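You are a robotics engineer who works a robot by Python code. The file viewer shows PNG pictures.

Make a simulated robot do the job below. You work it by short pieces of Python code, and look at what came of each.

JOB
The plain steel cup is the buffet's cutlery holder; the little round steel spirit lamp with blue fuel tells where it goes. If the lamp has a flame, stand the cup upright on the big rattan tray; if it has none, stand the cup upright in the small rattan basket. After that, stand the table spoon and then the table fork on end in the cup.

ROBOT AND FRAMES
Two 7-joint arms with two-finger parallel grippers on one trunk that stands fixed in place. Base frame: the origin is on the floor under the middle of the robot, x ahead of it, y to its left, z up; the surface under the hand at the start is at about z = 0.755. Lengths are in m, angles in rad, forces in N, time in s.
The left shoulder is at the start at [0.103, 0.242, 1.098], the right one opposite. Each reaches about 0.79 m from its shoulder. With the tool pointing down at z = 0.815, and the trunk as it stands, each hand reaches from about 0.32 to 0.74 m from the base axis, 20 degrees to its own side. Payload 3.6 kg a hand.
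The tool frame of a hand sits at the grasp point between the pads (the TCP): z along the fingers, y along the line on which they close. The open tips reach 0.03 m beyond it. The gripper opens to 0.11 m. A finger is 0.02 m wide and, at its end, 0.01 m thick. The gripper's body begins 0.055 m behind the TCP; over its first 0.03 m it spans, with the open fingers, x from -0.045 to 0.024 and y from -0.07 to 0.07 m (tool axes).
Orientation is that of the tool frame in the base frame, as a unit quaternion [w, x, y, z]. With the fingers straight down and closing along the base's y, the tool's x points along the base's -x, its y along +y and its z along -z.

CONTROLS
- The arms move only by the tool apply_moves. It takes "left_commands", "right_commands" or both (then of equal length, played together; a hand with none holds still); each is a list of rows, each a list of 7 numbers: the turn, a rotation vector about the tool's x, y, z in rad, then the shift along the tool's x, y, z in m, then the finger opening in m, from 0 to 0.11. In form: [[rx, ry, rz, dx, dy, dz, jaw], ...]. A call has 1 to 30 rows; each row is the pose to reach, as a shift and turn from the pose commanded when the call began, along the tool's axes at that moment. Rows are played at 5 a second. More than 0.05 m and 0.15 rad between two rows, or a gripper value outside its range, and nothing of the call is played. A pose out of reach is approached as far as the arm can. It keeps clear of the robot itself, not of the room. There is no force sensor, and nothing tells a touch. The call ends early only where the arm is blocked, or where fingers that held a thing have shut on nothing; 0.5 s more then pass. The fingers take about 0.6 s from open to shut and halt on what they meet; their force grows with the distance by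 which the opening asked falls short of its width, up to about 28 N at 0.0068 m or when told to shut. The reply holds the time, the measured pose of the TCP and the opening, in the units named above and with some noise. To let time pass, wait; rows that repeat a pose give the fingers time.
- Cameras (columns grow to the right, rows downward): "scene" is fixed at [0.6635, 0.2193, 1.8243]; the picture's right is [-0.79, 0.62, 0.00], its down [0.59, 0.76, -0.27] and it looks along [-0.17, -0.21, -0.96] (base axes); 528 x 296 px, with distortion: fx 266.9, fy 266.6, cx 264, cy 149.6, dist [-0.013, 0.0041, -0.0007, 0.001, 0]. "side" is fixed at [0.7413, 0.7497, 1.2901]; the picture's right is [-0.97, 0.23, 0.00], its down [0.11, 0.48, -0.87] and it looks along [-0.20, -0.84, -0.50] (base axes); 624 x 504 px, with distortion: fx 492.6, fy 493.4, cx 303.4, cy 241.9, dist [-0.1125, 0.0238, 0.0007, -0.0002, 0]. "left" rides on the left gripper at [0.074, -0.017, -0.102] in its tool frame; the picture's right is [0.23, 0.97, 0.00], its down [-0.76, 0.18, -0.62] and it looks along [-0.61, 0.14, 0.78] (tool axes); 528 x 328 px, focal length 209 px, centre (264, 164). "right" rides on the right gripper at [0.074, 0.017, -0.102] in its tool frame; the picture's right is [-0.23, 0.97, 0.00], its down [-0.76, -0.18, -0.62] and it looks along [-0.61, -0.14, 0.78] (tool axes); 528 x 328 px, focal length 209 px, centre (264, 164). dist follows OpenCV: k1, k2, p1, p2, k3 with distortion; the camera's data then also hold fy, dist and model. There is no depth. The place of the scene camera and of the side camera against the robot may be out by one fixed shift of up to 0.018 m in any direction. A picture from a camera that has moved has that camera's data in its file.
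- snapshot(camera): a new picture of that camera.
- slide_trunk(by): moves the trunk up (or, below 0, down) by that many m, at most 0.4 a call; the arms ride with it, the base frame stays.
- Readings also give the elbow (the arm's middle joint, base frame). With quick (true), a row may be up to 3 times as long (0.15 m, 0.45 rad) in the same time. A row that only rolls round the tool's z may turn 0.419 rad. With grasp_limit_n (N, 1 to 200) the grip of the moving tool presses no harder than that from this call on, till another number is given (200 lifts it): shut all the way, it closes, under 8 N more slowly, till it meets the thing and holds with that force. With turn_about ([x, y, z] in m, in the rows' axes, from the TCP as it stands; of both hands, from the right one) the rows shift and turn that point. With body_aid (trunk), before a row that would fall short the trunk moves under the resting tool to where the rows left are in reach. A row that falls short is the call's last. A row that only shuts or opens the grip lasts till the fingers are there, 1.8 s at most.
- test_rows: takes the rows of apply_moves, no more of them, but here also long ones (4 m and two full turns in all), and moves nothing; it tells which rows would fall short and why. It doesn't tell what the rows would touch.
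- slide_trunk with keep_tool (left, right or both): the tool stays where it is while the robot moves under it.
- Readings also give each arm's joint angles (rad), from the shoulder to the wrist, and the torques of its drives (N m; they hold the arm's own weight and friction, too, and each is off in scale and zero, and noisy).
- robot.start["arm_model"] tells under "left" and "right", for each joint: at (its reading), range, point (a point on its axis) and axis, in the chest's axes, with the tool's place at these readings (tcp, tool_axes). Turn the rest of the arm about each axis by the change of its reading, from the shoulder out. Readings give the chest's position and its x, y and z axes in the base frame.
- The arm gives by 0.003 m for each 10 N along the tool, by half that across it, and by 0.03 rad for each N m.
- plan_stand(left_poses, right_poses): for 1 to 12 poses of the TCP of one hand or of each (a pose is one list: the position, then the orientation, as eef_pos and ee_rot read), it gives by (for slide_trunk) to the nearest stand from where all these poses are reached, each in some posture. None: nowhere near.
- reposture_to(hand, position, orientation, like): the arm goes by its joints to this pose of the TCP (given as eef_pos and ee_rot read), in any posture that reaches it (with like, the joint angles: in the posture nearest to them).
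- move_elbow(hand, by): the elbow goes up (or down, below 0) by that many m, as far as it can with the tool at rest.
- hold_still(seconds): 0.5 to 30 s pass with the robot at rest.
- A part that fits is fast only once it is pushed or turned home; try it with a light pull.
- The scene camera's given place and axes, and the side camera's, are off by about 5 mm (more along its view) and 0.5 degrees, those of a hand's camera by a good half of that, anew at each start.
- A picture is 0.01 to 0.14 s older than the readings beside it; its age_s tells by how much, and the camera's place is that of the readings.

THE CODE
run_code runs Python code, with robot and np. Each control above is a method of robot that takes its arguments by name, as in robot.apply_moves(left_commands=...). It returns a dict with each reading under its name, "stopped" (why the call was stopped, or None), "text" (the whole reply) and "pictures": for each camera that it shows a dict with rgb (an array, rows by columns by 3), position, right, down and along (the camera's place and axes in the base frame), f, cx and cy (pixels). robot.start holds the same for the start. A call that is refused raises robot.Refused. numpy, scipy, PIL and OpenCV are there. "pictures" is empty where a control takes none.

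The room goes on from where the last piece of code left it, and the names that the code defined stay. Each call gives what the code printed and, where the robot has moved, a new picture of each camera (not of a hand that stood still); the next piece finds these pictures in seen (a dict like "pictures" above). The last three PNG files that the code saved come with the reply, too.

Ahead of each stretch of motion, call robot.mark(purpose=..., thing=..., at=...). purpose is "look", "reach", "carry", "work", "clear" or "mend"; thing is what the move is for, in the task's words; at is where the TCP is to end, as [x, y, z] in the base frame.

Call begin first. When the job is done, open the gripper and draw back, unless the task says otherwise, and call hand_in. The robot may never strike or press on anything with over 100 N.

Request:
begin()

```text
The code runs in /workdir/runs/start0.
time_s: 0.0
left_eef_pos: [0.4887, 0.1841, 1.0565]
left_ee_rot: [0.0, -0.001, 1.0, 0.0]
left_finger_gap: 0.1101
left_joint angles: [2.194, 0.721, -1.597, 1.813, 2.649, -2.135, 1.854]
left_joint torques: [15.25, -2.81, 7.49, -2.46, 0.02, -0.13, 0.29]
left_elbow: [0.3378, 0.4248, 1.1937]
right_eef_pos: [0.5098, -0.2571, 1.1203]
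right_ee_rot: [0.0, -0.001, 1.0, -0.001]
right_finger_gap: 0.11
right_joint angles: [2.402, 0.796, -1.733, 1.614, 2.833, -2.29, 1.672]
right_joint torques: [14.42, -2.47, 5.63, -3.6, 0.09, 0.01, -0.01]
right_elbow: [0.303, -0.4432, 1.2294]
trunk travel left (down, up): [-0.216, 0.547]
chest position: [0.0861, -0.0006, 1.1031]
chest axes: [[0.9723, 0.0002, -0.2336], [-0.0002, 1.0, 0.0], [0.2336, 0.0, 0.9723]]
at 0 s; pictures: scene, right, left, side
```

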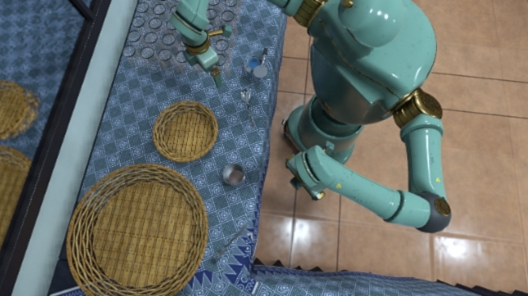

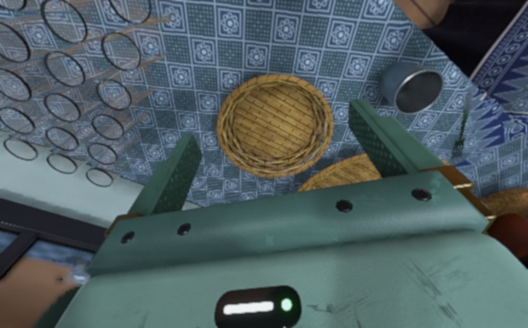

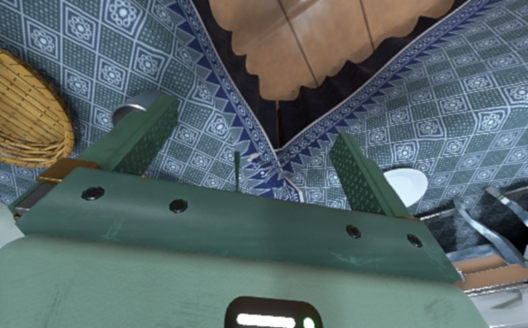

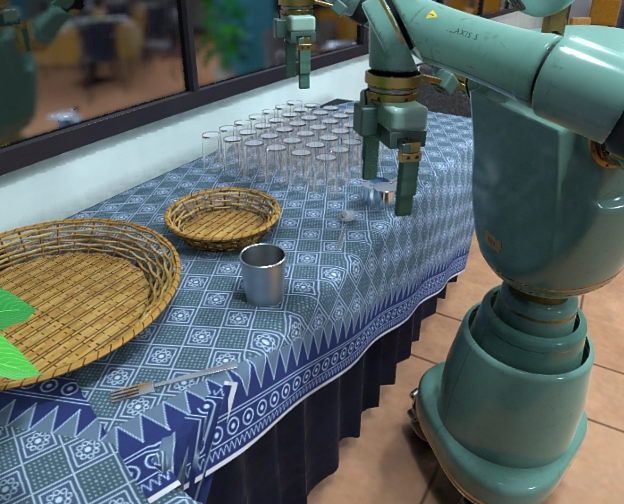

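```python
import cv2, json
from PIL import Image
S=robot.start
print(S.keys())
for k,p in S['pictures'].items():
    print(k,{a:(b if a!='rgb' else b.shape) for a,b in p.items()})
print(S['arm_model'])
def crop(p,x0,y0,x1,y1,s,name):
    im=p['rgb'] if isinstance(p,dict) else p
    c=im[y0:y1,x0:x1]
    Image.fromarray(c.astype(np.uint8)).resize(((x1-x0)*s,(y1-y0)*s),Image.BICUBIC).save(name)
P=S['pictures']
crop(P['scene'],200,30,300,130,9,'a.png')
crop(P['side'],310,140,440,260,8,'b.png')
crop(P['scene'],40,0,340,296,4,'c.png')
```

```text
dict_keys(['stopped', 'text', 'time_s', 'left_eef_pos', 'left_ee_rot', 'left_finger_gap', 'left_joint angles', 'left_joint torques', 'left_elbow', 'right_eef_pos', 'right_ee_rot', 'right_finger_gap', 'right_joint angles', 'right_joint torques', 'right_elbow', 'trunk travel left (down, up)', 'chest position', 'chest axes', 'pictures', 'arm_model'])
scene {'position': array([0.6635, 0.2193, 1.8243]), 'right': array([-0.7871,  0.6168,  0.    ]), 'down': array([ 0.5942,  0.7582, -0.2686]), 'along': array([-0.1657, -0.2114, -0.9632]), 'f': 266.9, 'cx': 264.0, 'cy': 149.6, 'fy': 266.6, 'dist': array([-0.013 ,  0.0041, -0.0007,  0.001 ,  0.    ]), 'model': 'radial', 'age_s': 0.02, 'rgb': (296, 528, 3)}
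right {'position': array([ 0.4359, -0.2407,  1.2217]), 'right': array([ 2.268e-01,  9.739e-01, -8.000e-04]), 'down': array([ 0.7605, -0.1766,  0.6248]), 'along': array([ 0.6084, -0.1423, -0.7807]), 'f': 208.9, 'cx': 264.0, 'cy': 164.0, 'age_s': 0.025, 'rgb': (328, 528, 3)}
left {'position': array([0.4142, 0.1673, 1.1568]), 'right': array([-2.281e-01,  9.737e-01,  7.000e-04]), 'down': array([0.7617, 0.1779, 0.6231]), 'along': array([ 0.6065,  0.1427, -0.7822]), 'f': 208.9, 'cx': 264.0, 'cy': 164.0, 'age_s': 0.042, 'rgb': (328, 528, 3)}
side {'position': array([0.7413, 0.7497, 1.2901]), 'right': array([-0.9736,  0.2285,  0.    ]), 'down': array([ 0.1136,  0.4842, -0.8676]), 'along': array([-0.1982, -0.8446, -0.4973]), 'f': 492.6, 'cx': 303.4, 'cy': 241.9, 'fy': 493.4, 'dist': array([-0.1125,  0.0238,  0.0007, -0.0002,  0.    ]), 'model': 'radial', 'age_s': 0.026, 'rgb': (504, 624, 3)}
{'left': {'at': [2.19423, 0.72065, -1.59698, 1.81427, 2.64941, -2.13506, 1.85424], 'range': [[-1.15192, 2.96706], [-0.40143, 2.56563], [-2.56563, 2.56563], [0.03491, 2.51327], [-2.86234, 2.86234], [-2.86234, 2.86234], [-3.00197, 3.00197]], 'point': [[0.0192, 0.1737, 0.0001], [0.0192, 0.2417, 0.0001], [0.0763, 0.3035, 0.0412], [0.2255, 0.4257, 0.1477], [0.2824, 0.3573, 0.1855], [0.3582, 0.1834, 0.2341], [0.371, 0.1834, 0.1806]], 'axis': [[0.0, -1.0, 0.0], [-0.5843, 0.0, 0.8115], [-0.6097, -0.6599, -0.439], [0.5701, 0.0196, -0.8213], [-0.3874, 0.888, -0.2477], [-0.9253, 0.2412, 0.2926], [-0.2331, -0.0002, 0.9725]], 'slides': [False, False, False, False, False, False, False], 'tcp': [0.4025, 0.1834, 0.0493], 'tool_axes': [[-0.9725, -0.0011, -0.2331], [-0.0011, 1.0, 0.0], [0.2331, 0.0002, -0.9725]]}, 'right': {'at': [2.40157, 0.79622, -1.73329, 1.6153, 2.83302, -2.29057, 1.6715], 'range': [[-1.15192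, 2.96706], [-0.40143, 2.56563], [-2.56563, 2.56563], [0.03491, 2.51327], [-2.86234, 2.86234], [-2.86234, 2.86234], [-3.00197, 3.00197]], 'point': [[0.0192, -0.1736, 0.0001], [0.0192, -0.2417, 0.0001], [0.0633, -0.3086, 0.0485], [0.1836, -0.4445, 0.1734], [0.2509, -0.398, 0.2248], [0.3632, -0.2567, 0.301], [0.3761, -0.2568, 0.2475]], 'axis': [[0.0, -1.0, 0.0], [0.7389, 0.0, -0.6738], [0.4713, -0.7147, 0.5169], [-0.6513, 0.1132, 0.7503], [0.5732, 0.7213, 0.3887], [0.9548, 0.0877, -0.284], [0.2349, -0.0012, -0.972]], 'slides': [False, False, False, False, False, False, False], 'tcp': [0.4078, -0.2569, 0.1163], 'tool_axes': [[-0.972, -0.0015, -0.2349], [-0.0011, 1.0, -0.0015], [0.2349, -0.0012, -0.972]]}}
at 0 s; pictures: a.png, b.png, c.png
```

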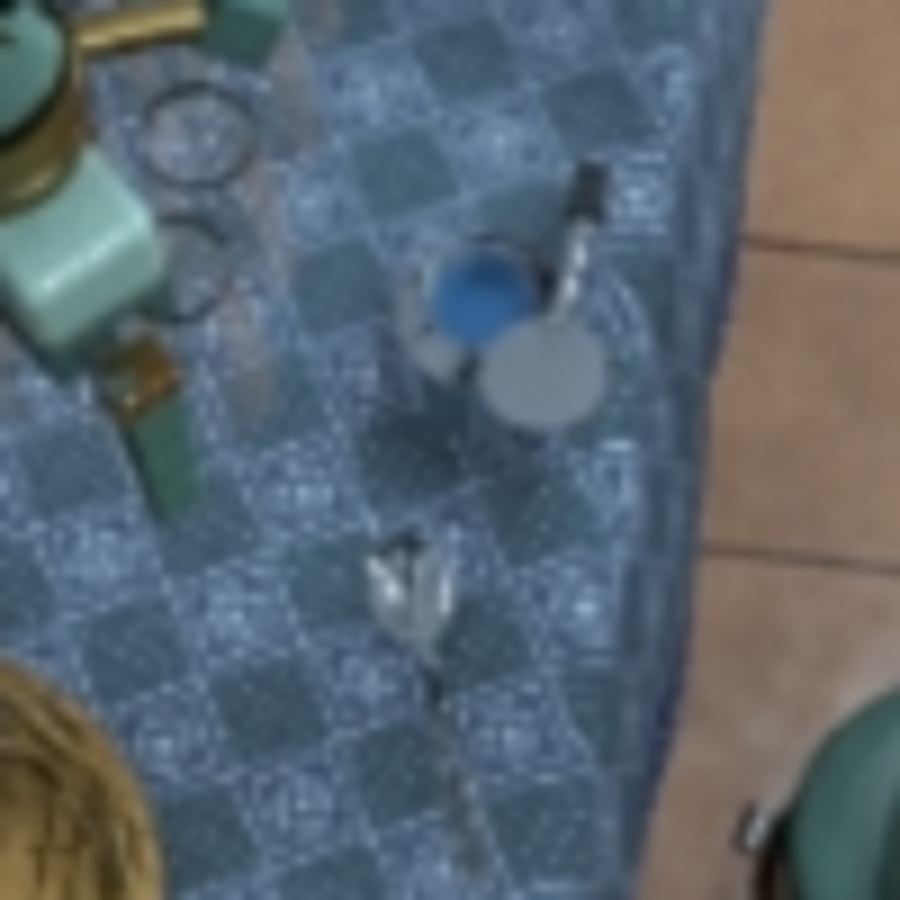

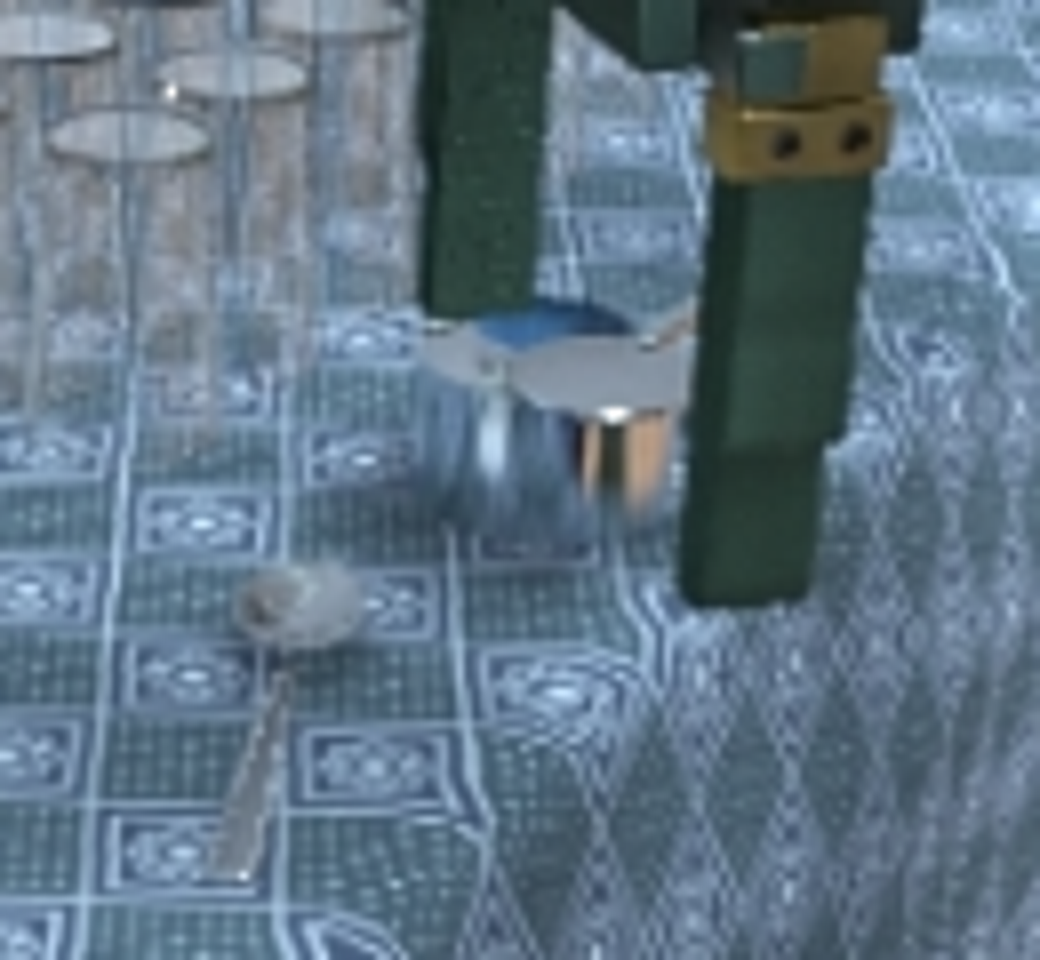

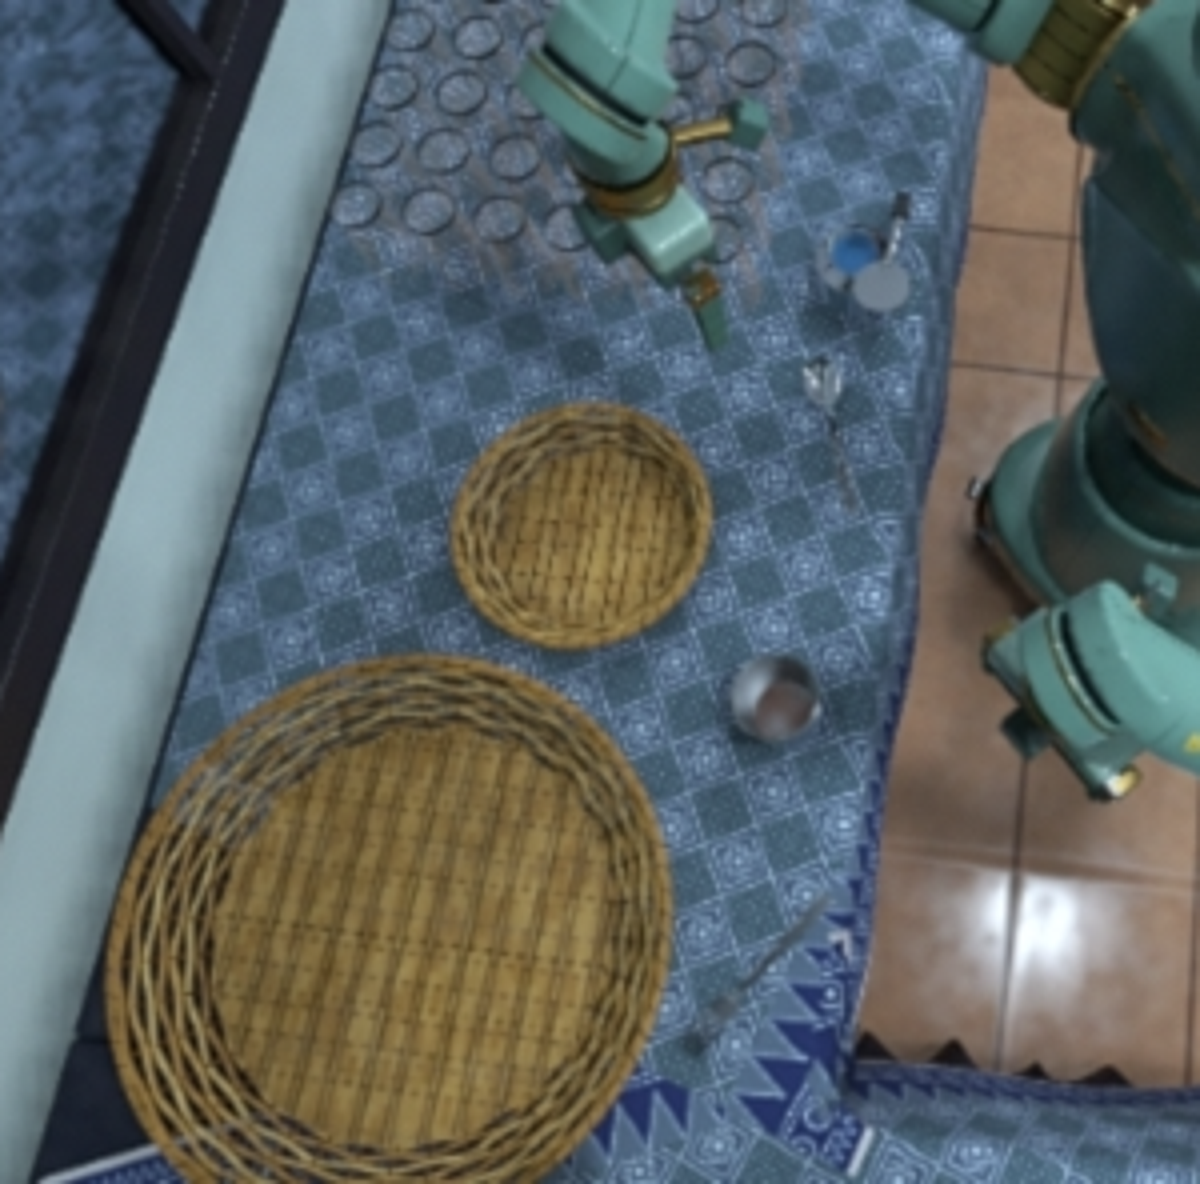

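```python
from scipy.spatial.transform import Rotation as Rot, Slerp
def Kd(p):
    K=np.array([[p['f'],0,p['cx']],[0,p.get('fy',p['f']),p['cy']],[0,0,1.]])
    return K,np.array(p.get('dist',np.zeros(5)),float)
def camR(p): return np.array([p['right'],p['down'],p['along']],float).T
def ray(p,u,v):
    K,d=Kd(p)
    x=cv2.undistortPoints(np.array([[[u,v]]],float),K,d)[0,0]
    r=camR(p)@np.array([x[0],x[1],1.]); return np.array(p['position'],float),r/np.linalg.norm(r)
def onz(p,u,v,z):
    o,r=ray(p,u,v); return o+r*(z-o[2])/r[2]
def proj(p,X):
    X=np.atleast_2d(np.array(X,float)); K,d=Kd(p)
    c=(X-p['position'])@camR(p)
    return cv2.projectPoints(c,np.zeros(3),np.zeros(3),K,d)[0][:,0]
def tri(*obs):
    A=np.zeros((3,3));b=np.zeros(3);rs=[]
    for p,u,v in obs:
        o,r=ray(p,u,v);M=np.eye(3)-np.outer(r,r);A+=M;b+=M@o;rs.append((o,M))
    X=np.linalg.solve(A,b)
    return X,[round(float(np.linalg.norm(M@(X-o))),4) for o,M in rs]
def avg(cam,n=8):
    ps=[robot.snapshot(camera=cam)['pictures'][cam] for i in range(n)]
    st=np.array([q['rgb'] for q in ps],float)
    p=dict(ps[-1]);p['rgb']=st.mean(0).round().astype(np.uint8);p['sd']=st.std(0)
    return p
np.set_printoptions(precision=4,suppress=True)
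A0={c:avg(c) for c in ['scene','side','left','right']}
crop(A0['side'],330,130,430,230,10,'a.png')
crop(A0['side'],90,160,380,430,4,'b.png')
crop(A0['right'],0,0,528,230,3,'c.png')
print(A0['side']['sd'][150:190,365:395].mean(),A0['side']['sd'][150:190,365:395].max(),A0['side']['sd'].mean())
```

```text
0.7827914910671843 1.6393596310755 0.776038244615344
at 0 s; pictures: a.png, b.png, c.png
```

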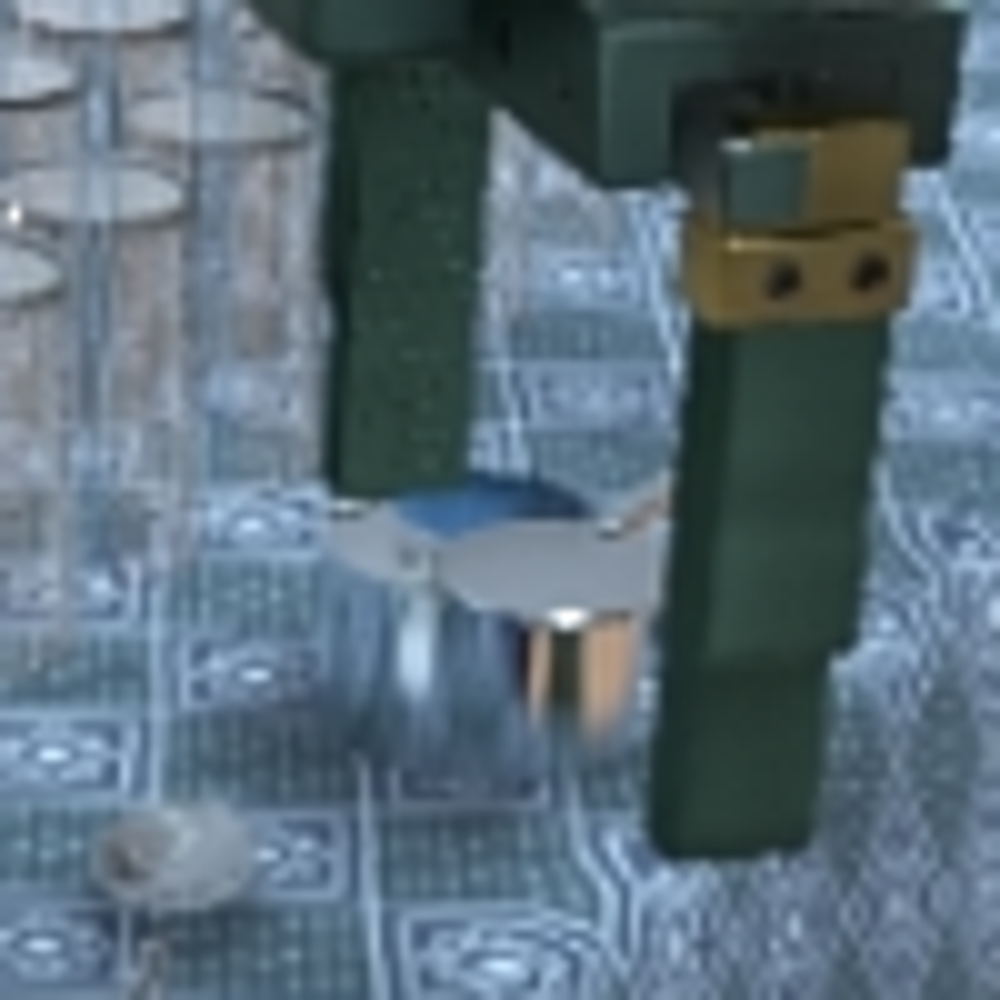

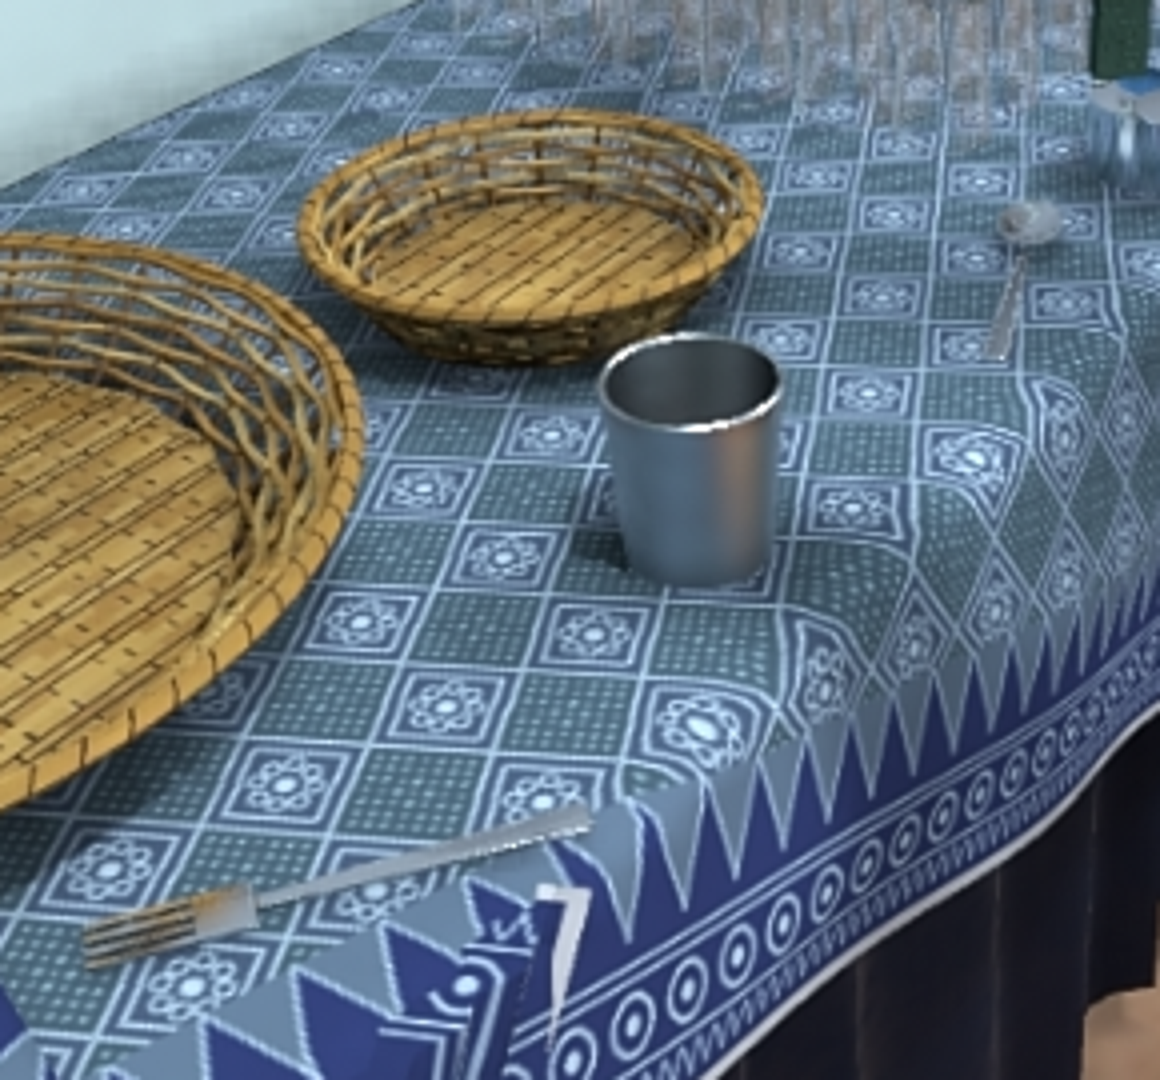

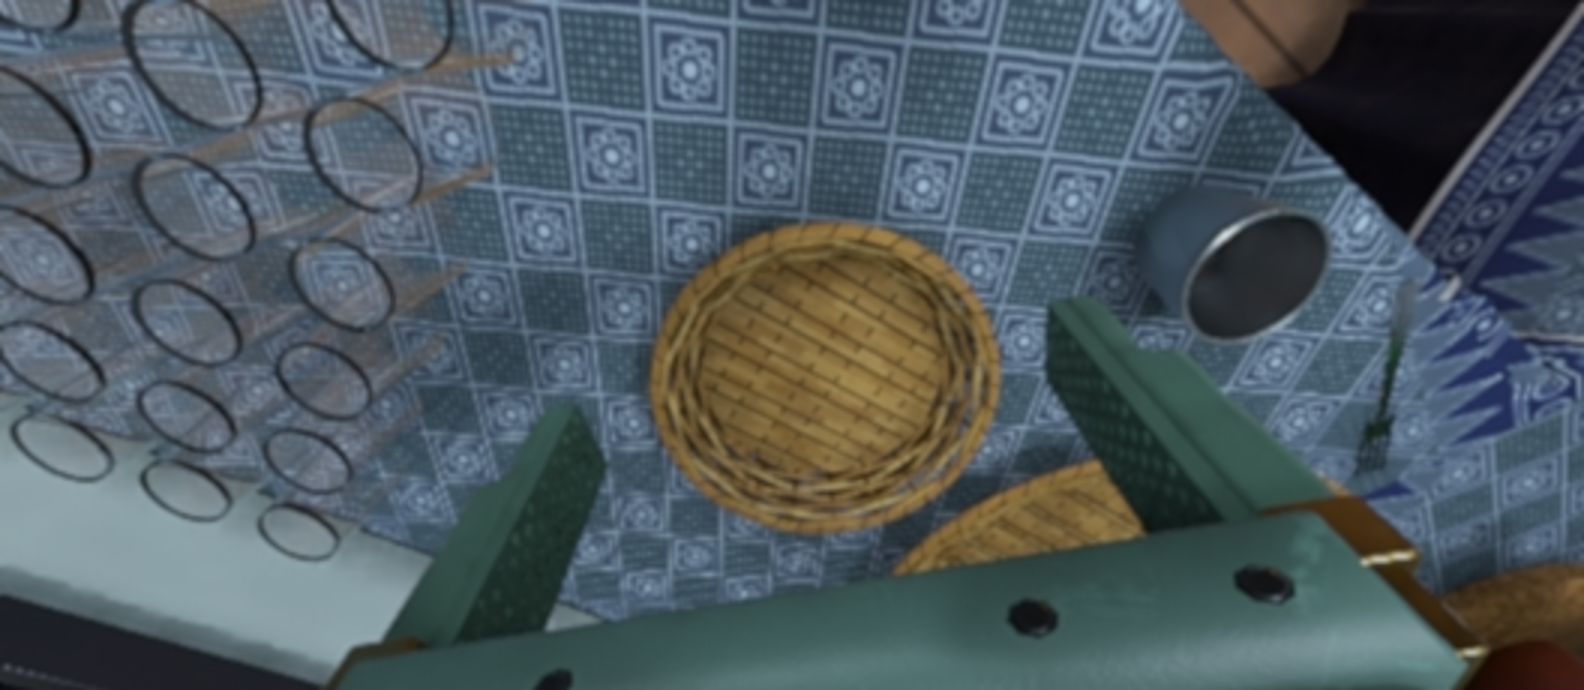

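```python
def ortho(p,z,x0,x1,y0,y1,res=0.001):
    # image up = +x, left = +y
    xs=np.arange(x1,x0,-res); ys=np.arange(y1,y0,-res)
    X,Y=np.meshgrid(xs,ys,indexing='ij')
    Pn=np.stack([X,Y,np.full_like(X,z)],-1).reshape(-1,3)
    c=(Pn-p['position'])@camR(p); K,d=Kd(p)
    x=c[:,0]/c[:,2];y=c[:,1]/c[:,2];r2=x*x+y*y
    k=1+d[0]*r2+d[1]*r2**2+d[4]*r2**3
    u=(x*k+2*d[2]*x*y+d[3]*(r2+2*x*x))*K[0,0]+K[0,2]
    v=(y*k+d[2]*(r2+2*y*y)+2*d[3]*x*y)*K[1,1]+K[1,2]
    u[c[:,2]<=0.01]=-10
    return cv2.remap(p['rgb'],u.reshape(X.shape).astype(np.float32),v.reshape(X.shape).astype(np.float32),cv2.INTER_CUBIC)
def grid(im,x0,x1,y0,y1,res=0.001,step=0.1,col=(255,255,0)):
    im=im.copy()
    for x in np.arange(np.ceil(x0/step)*step,x1,step):
        r=int(round((x1-x)/res)); cv2.putText(im,'%.2f'%x,(2,r-2),0,0.4,col,1)
        for y in np.arange(np.ceil(y0/step)*step,y1,step):
            c=int(round((y1-y)/res)); cv2.drawMarker(im,(c,r),col,cv2.MARKER_CROSS,7,1)
    for y in np.arange(np.ceil(y0/step)*step,y1,step):
        c=int(round((y1-y)/res)); cv2.putText(im,'%.2f'%y,(c-12,12),0,0.4,col,1)
    return im
B=(0.2,1.0,-0.55,0.45)
for c,n in [('scene','a'),('side','b'),('right','c')]:
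    Image.fromarray(grid(ortho(A0[c],0.755,*B),*B)).save(n+'.png')
```

```text
at 0 s; pictures: a.png, b.png, c.png
```

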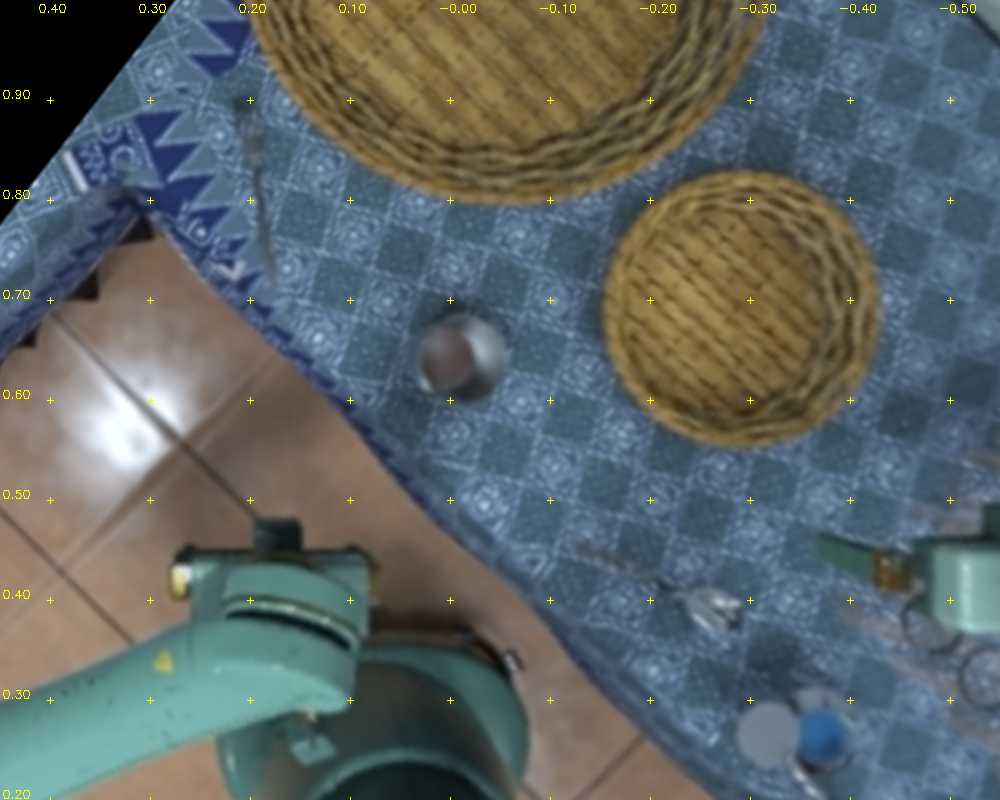

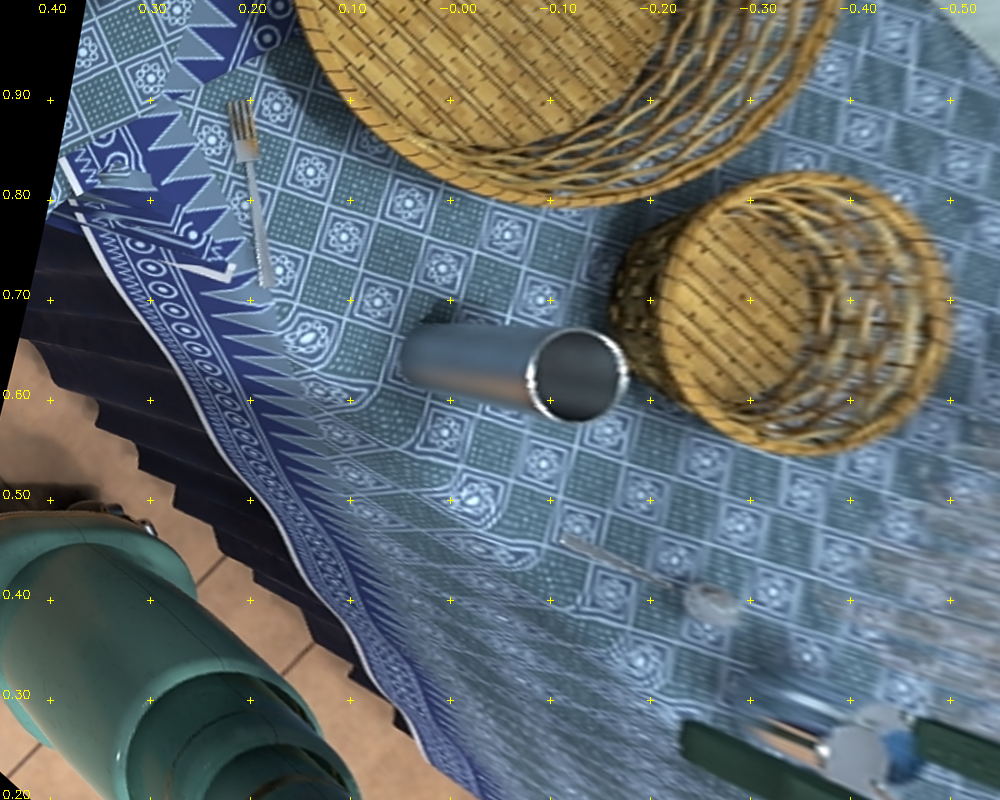

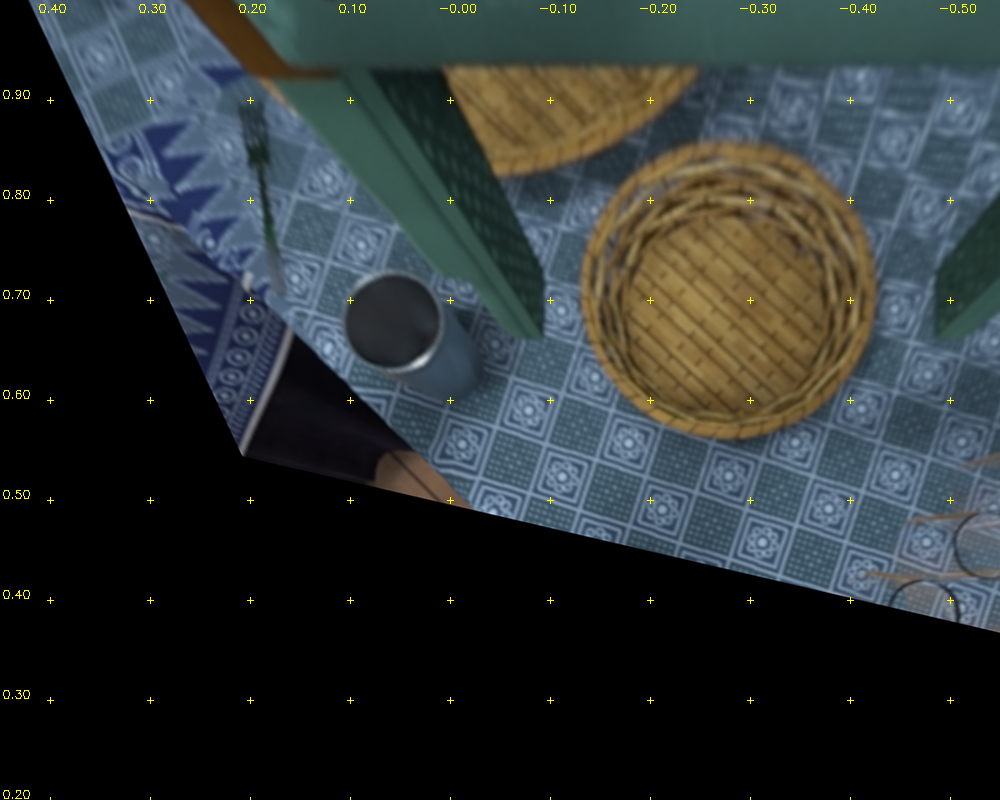

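```python
Image.fromarray(grid(ortho(A0['left'],0.755,*B),*B)).save('a.png')
crop(A0['left'],0,0,528,230,3,'b.png')
crop(A0['side'],250,0,480,230,5,'c.png')
```

```text
at 0 s; pictures: a.png, b.png, c.png
```

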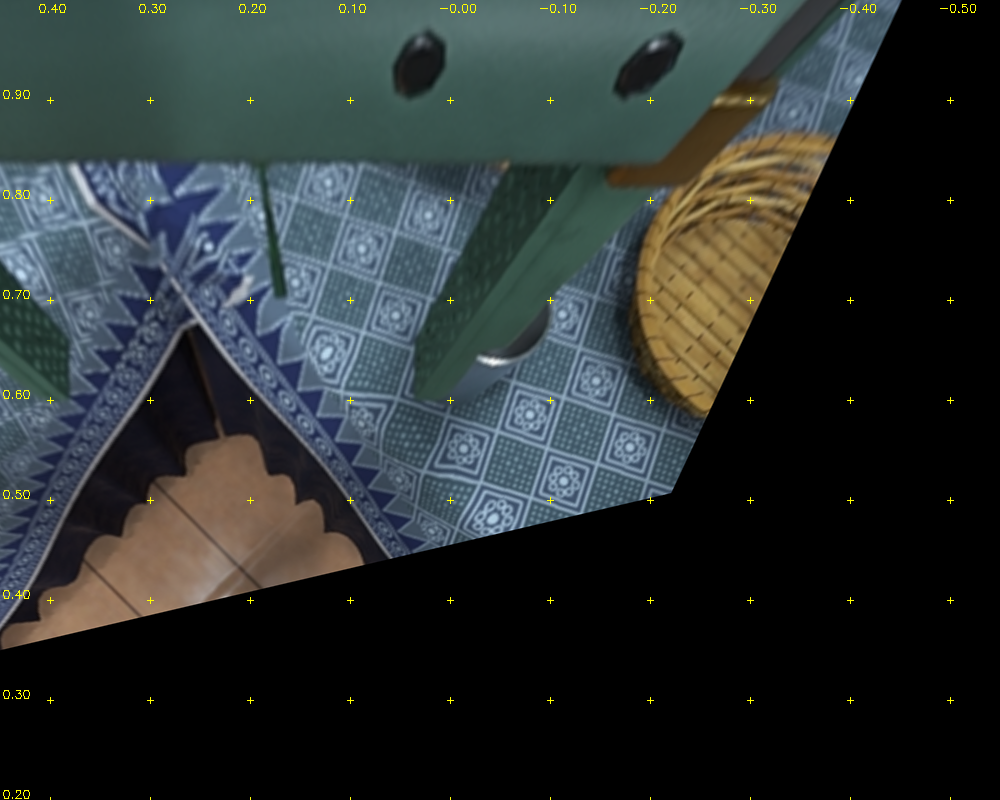

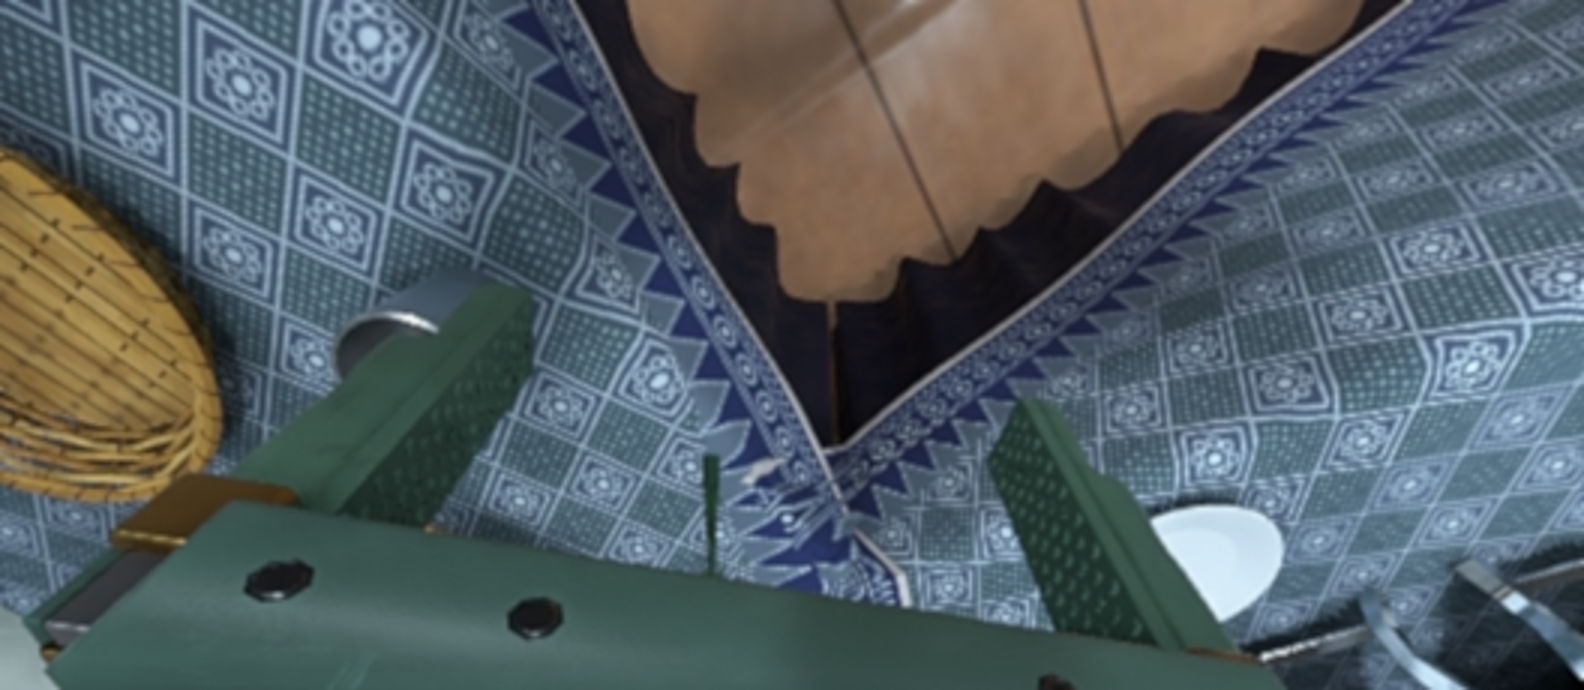

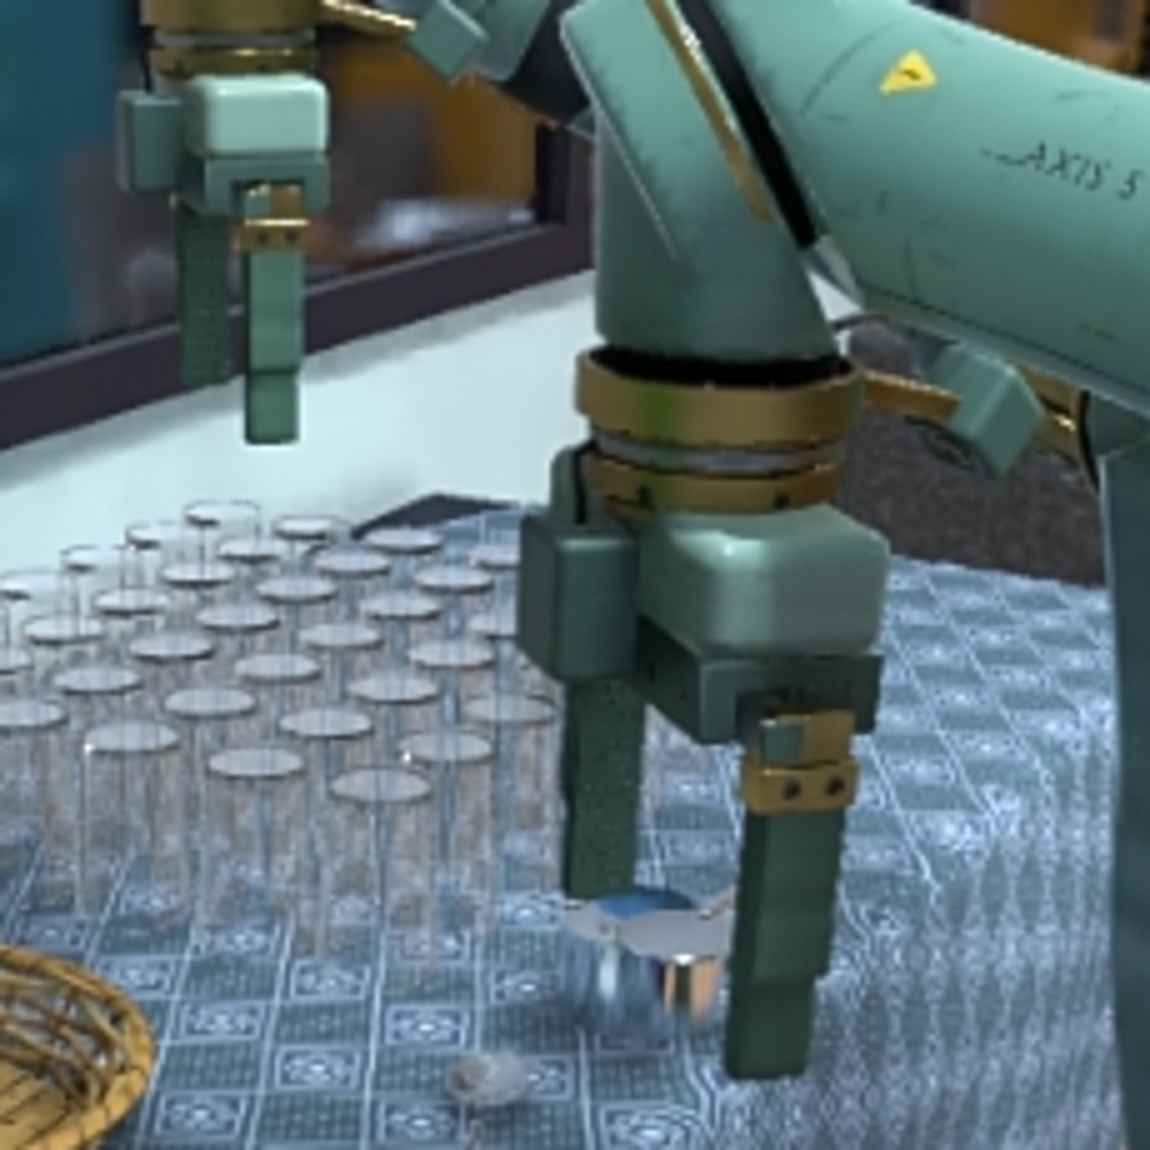

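```python
from scipy.optimize import least_squares
def gray(im): return cv2.cvtColor(im,cv2.COLOR_RGB2GRAY).astype(np.float32)
oR=gray(ortho(A0['right'],0.755,*B))
T=oR[476-30:476+31,562-30:562+31]
# centre the template by its 180 deg symmetry
best=max(((cv2.matchTemplate(cv2.getRectSubPix(oR,(61,61),(562+dx,476+dy)),cv2.getRectSubPix(oR,(61,61),(562+dx,476+dy))[::-1,::-1].copy(),cv2.TM_CCOEFF_NORMED)[0,0],dx,dy) for dx in np.arange(-2,2.1,.2) for dy in np.arange(-2,2.1,.2)))
print(best)
T=cv2.getRectSubPix(oR,(61,61),(562+best[1],476+best[2])); T=(T+T[::-1,::-1])/2
def px2w(c,r,B=B): return np.array([B[1]-r*0.001,B[3]-c*0.001])
L0=px2w(562+best[1],476+best[2]); La=np.array([-0.0665,-0.0336]); Lb=np.array([0.0336,-0.0665])
def flowers(p,off=(0,0),thr=0.6,blur=0,pp=None):
    q=pp or p
    o=gray(ortho(q,0.755,*B)); t=cv2.GaussianBlur(T,(0,0),blur) if blur else T
    M=cv2.matchTemplate(o,t,cv2.TM_CCOEFF_NORMED); out=[]
    for i in range(-9,9):
        for j in range(-9,9):
            w=L0+i*La+j*Lb
            # stay off the table's rounded edge
            e=(w-np.array([0.47,0.0]))@np.array([0.707,-0.707])
            if e<0.085: continue
            w=w+off
            r=int(round((B[1]-w[0])*1000))-30;c=int(round((B[3]-w[1])*1000))-30
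            if r<13 or c<13 or r>M.shape[0]-14 or c>M.shape[1]-14: continue
            m=M[r-12:r+13,c-12:c+13];a,b=np.unravel_index(m.argmax(),m.shape)
            if m.max()<thr or a in(0,24) or b in (0,24): continue
            da=0.5*(m[a-1,b]-m[a+1,b])/(m[a-1,b]-2*m[a,b]+m[a+1,b]);db=0.5*(m[a,b-1]-m[a,b+1])/(m[a,b-1]-2*m[a,b]+m[a,b+1])
            W=px2w(c-12+b+db+30,r-12+a+da+30)
            out.append((i,j,*proj(q,[W[0],W[1],0.755])[0],m.max()))
    return np.array(out)
OBS=[('right',A0['right'],flowers(A0['right'])),('left',A0['left'],flowers(A0['left'])),('side',A0['side'],flowers(A0['side'],(0.012,0.018))),('scene',A0['scene'],flowers(A0['scene'],(0.01,0.005),0.65,1.5))]
print([(o[0],len(o[2])) for o in OBS])
CN=['right','left','side','scene']
def corr(p,e):
    q=dict(p);R=camR(p);U,_,V=np.linalg.svd(R);R=U@V
    q['position']=np.array(p['position'])+R@e[:3];R2=R@Rot.from_rotvec(e[3:]).as_matrix()
    q['right'],q['down'],q['along']=R2.T;return q
EXTRA=[]  # (cam,p,X,uv,sigma)
def fit():
    def res(x,rep=False):
        r=[]
        for cam,p,F in OBS:
            if not len(F): continue
            q=corr(p,x[7+6*CN.index(cam):][:6])
            W=x[0:2]+F[:,:1]*x[2:4]+F[:,1:2]*x[4:6]
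            d=proj(q,np.c_[W,np.full(len(W),x[6])])-F[:,2:4]
            if rep: print(cam,len(F),np.sqrt((d**2).mean()).round(2),np.abs(d).max().round(2))
            r.append(d.ravel()/0.4)
        for cam,p,X,uv,s in EXTRA:
            d=(proj(corr(p,x[7+6*CN.index(cam):][:6]),X)[0]-uv)
            if rep: print('extra',cam,d)
            r.append(d/s)
        for k,cam in enumerate(CN):
            e=x[7+6*k:][:6]
            r.append(e/(np.array([.003]*3+[.005]*3) if k<2 else np.array([.012]*3+[.009]*3)))
        r.append([(x[6]-0.755)/0.008])
        return np.concatenate(r)
    x0=np.r_[L0,La,Lb,0.755,np.zeros(24)]
    s=least_squares(res,x0,loss='soft_l1',f_scale=2,x_scale=0.005);res(s.x,True)
    sd=np.sqrt(np.diag(np.linalg.inv(s.jac.T@s.jac)))
    print(s.x[:7],sd[:7]);print(s.x[7:].reshape(4,6))
    return s.x
XC=fit()
def C(cam,p): return corr(p,XC[7+6*CN.index(cam):][:6])
```

```text
(np.float32(0.8949443), np.float64(-4.440892098500626e-16), np.float64(0.39999999999999947))
[('right', 15), ('left', 7), ('side', 17), ('scene', 19)]
right 15 0.17 0.61
left 7 0.07 0.12
side 17 0.06 0.23
scene 19 0.06 0.14
[ 0.5222 -0.1124 -0.0666 -0.0339  0.0338 -0.0665  0.7537] [0.0026 0.0025 0.0005 0.0003 0.0004 0.0006 0.004 ]
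[[-0.001  -0.0002 -0.001   0.0011  0.0007 -0.0011]
 [ 0.0007  0.0012  0.002  -0.0014  0.0006 -0.0007]
 [ 0.0047 -0.0082  0.0007  0.0021  0.0045  0.0039]
 [ 0.0055 -0.0078  0.0045  0.0032 -0.0018 -0.0007]]
at 0 s; pictures: none, as the robot has not moved
```

```python
Q={c:C(c,A0[c]) for c in CN}
def cp(x,y,x0,y0,s): return (x0+(x+.5)/s-.5,y0+(y+.5)/s-.5)
print('cup rim',tri((Q['side'],*cp(691,381,90,160,4)),(Q['right'],*cp(1255,273,0,0,3)),(Q['scene'],*cp(775,699,40,0,4))))
print('basket rim',tri((Q['side'],*cp(533,210,90,160,4)),(Q['right'],*cp(825,395,0,0,3)),(Q['scene'],*cp(581,525,40,0,4))))
def circ(c,r,n=90): 
    t=np.linspace(0,2*np.pi,n);return np.array(c)+r*np.c_[np.cos(t),np.sin(t),0*t]
def over(p,box,s,curves,name=None):
    x0,y0,x1,y1=box
    im=np.array(Image.fromarray(p['rgb'][y0:y1,x0:x1]).resize(((x1-x0)*s,(y1-y0)*s),Image.BICUBIC))
    for cu in curves:
        for u,v in proj(p,cu): cv2.circle(im,(int(round((u-x0+.5)*s-.5)),int(round((v-y0+.5)*s-.5))),1,(255,0,0),-1)
    if name: Image.fromarray(im).save(name)
    return im
def multi(views,z,b,res,name,step=0.02):
    Image.fromarray(np.hstack([grid(ortho(v,z,*b,res),*b,res,step) for v in views])).save(name)
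multi([Q['side'],Q['right'],Q['scene']],0.845,(0.57,0.70,-0.065,0.065),0.00025,'a.png')
multi([Q['side'],Q['scene']],0.758,(0.33,0.49,-0.33,-0.10),0.0003,'b.png')
multi([Q['side'],Q['right'],Q['left'],Q['scene']],0.758,(0.67,0.92,0.13,0.24),0.0003,'c.png')
```

```text
cup rim (array([0.6311, 0.0016, 0.8417]), [0.0018, 0.0032, 0.0024])
basket rim (array([ 0.6792, -0.2732,  0.8001]), [0.0019, 0.0035, 0.003])
at 0 s; pictures: a.png, b.png, c.png
```

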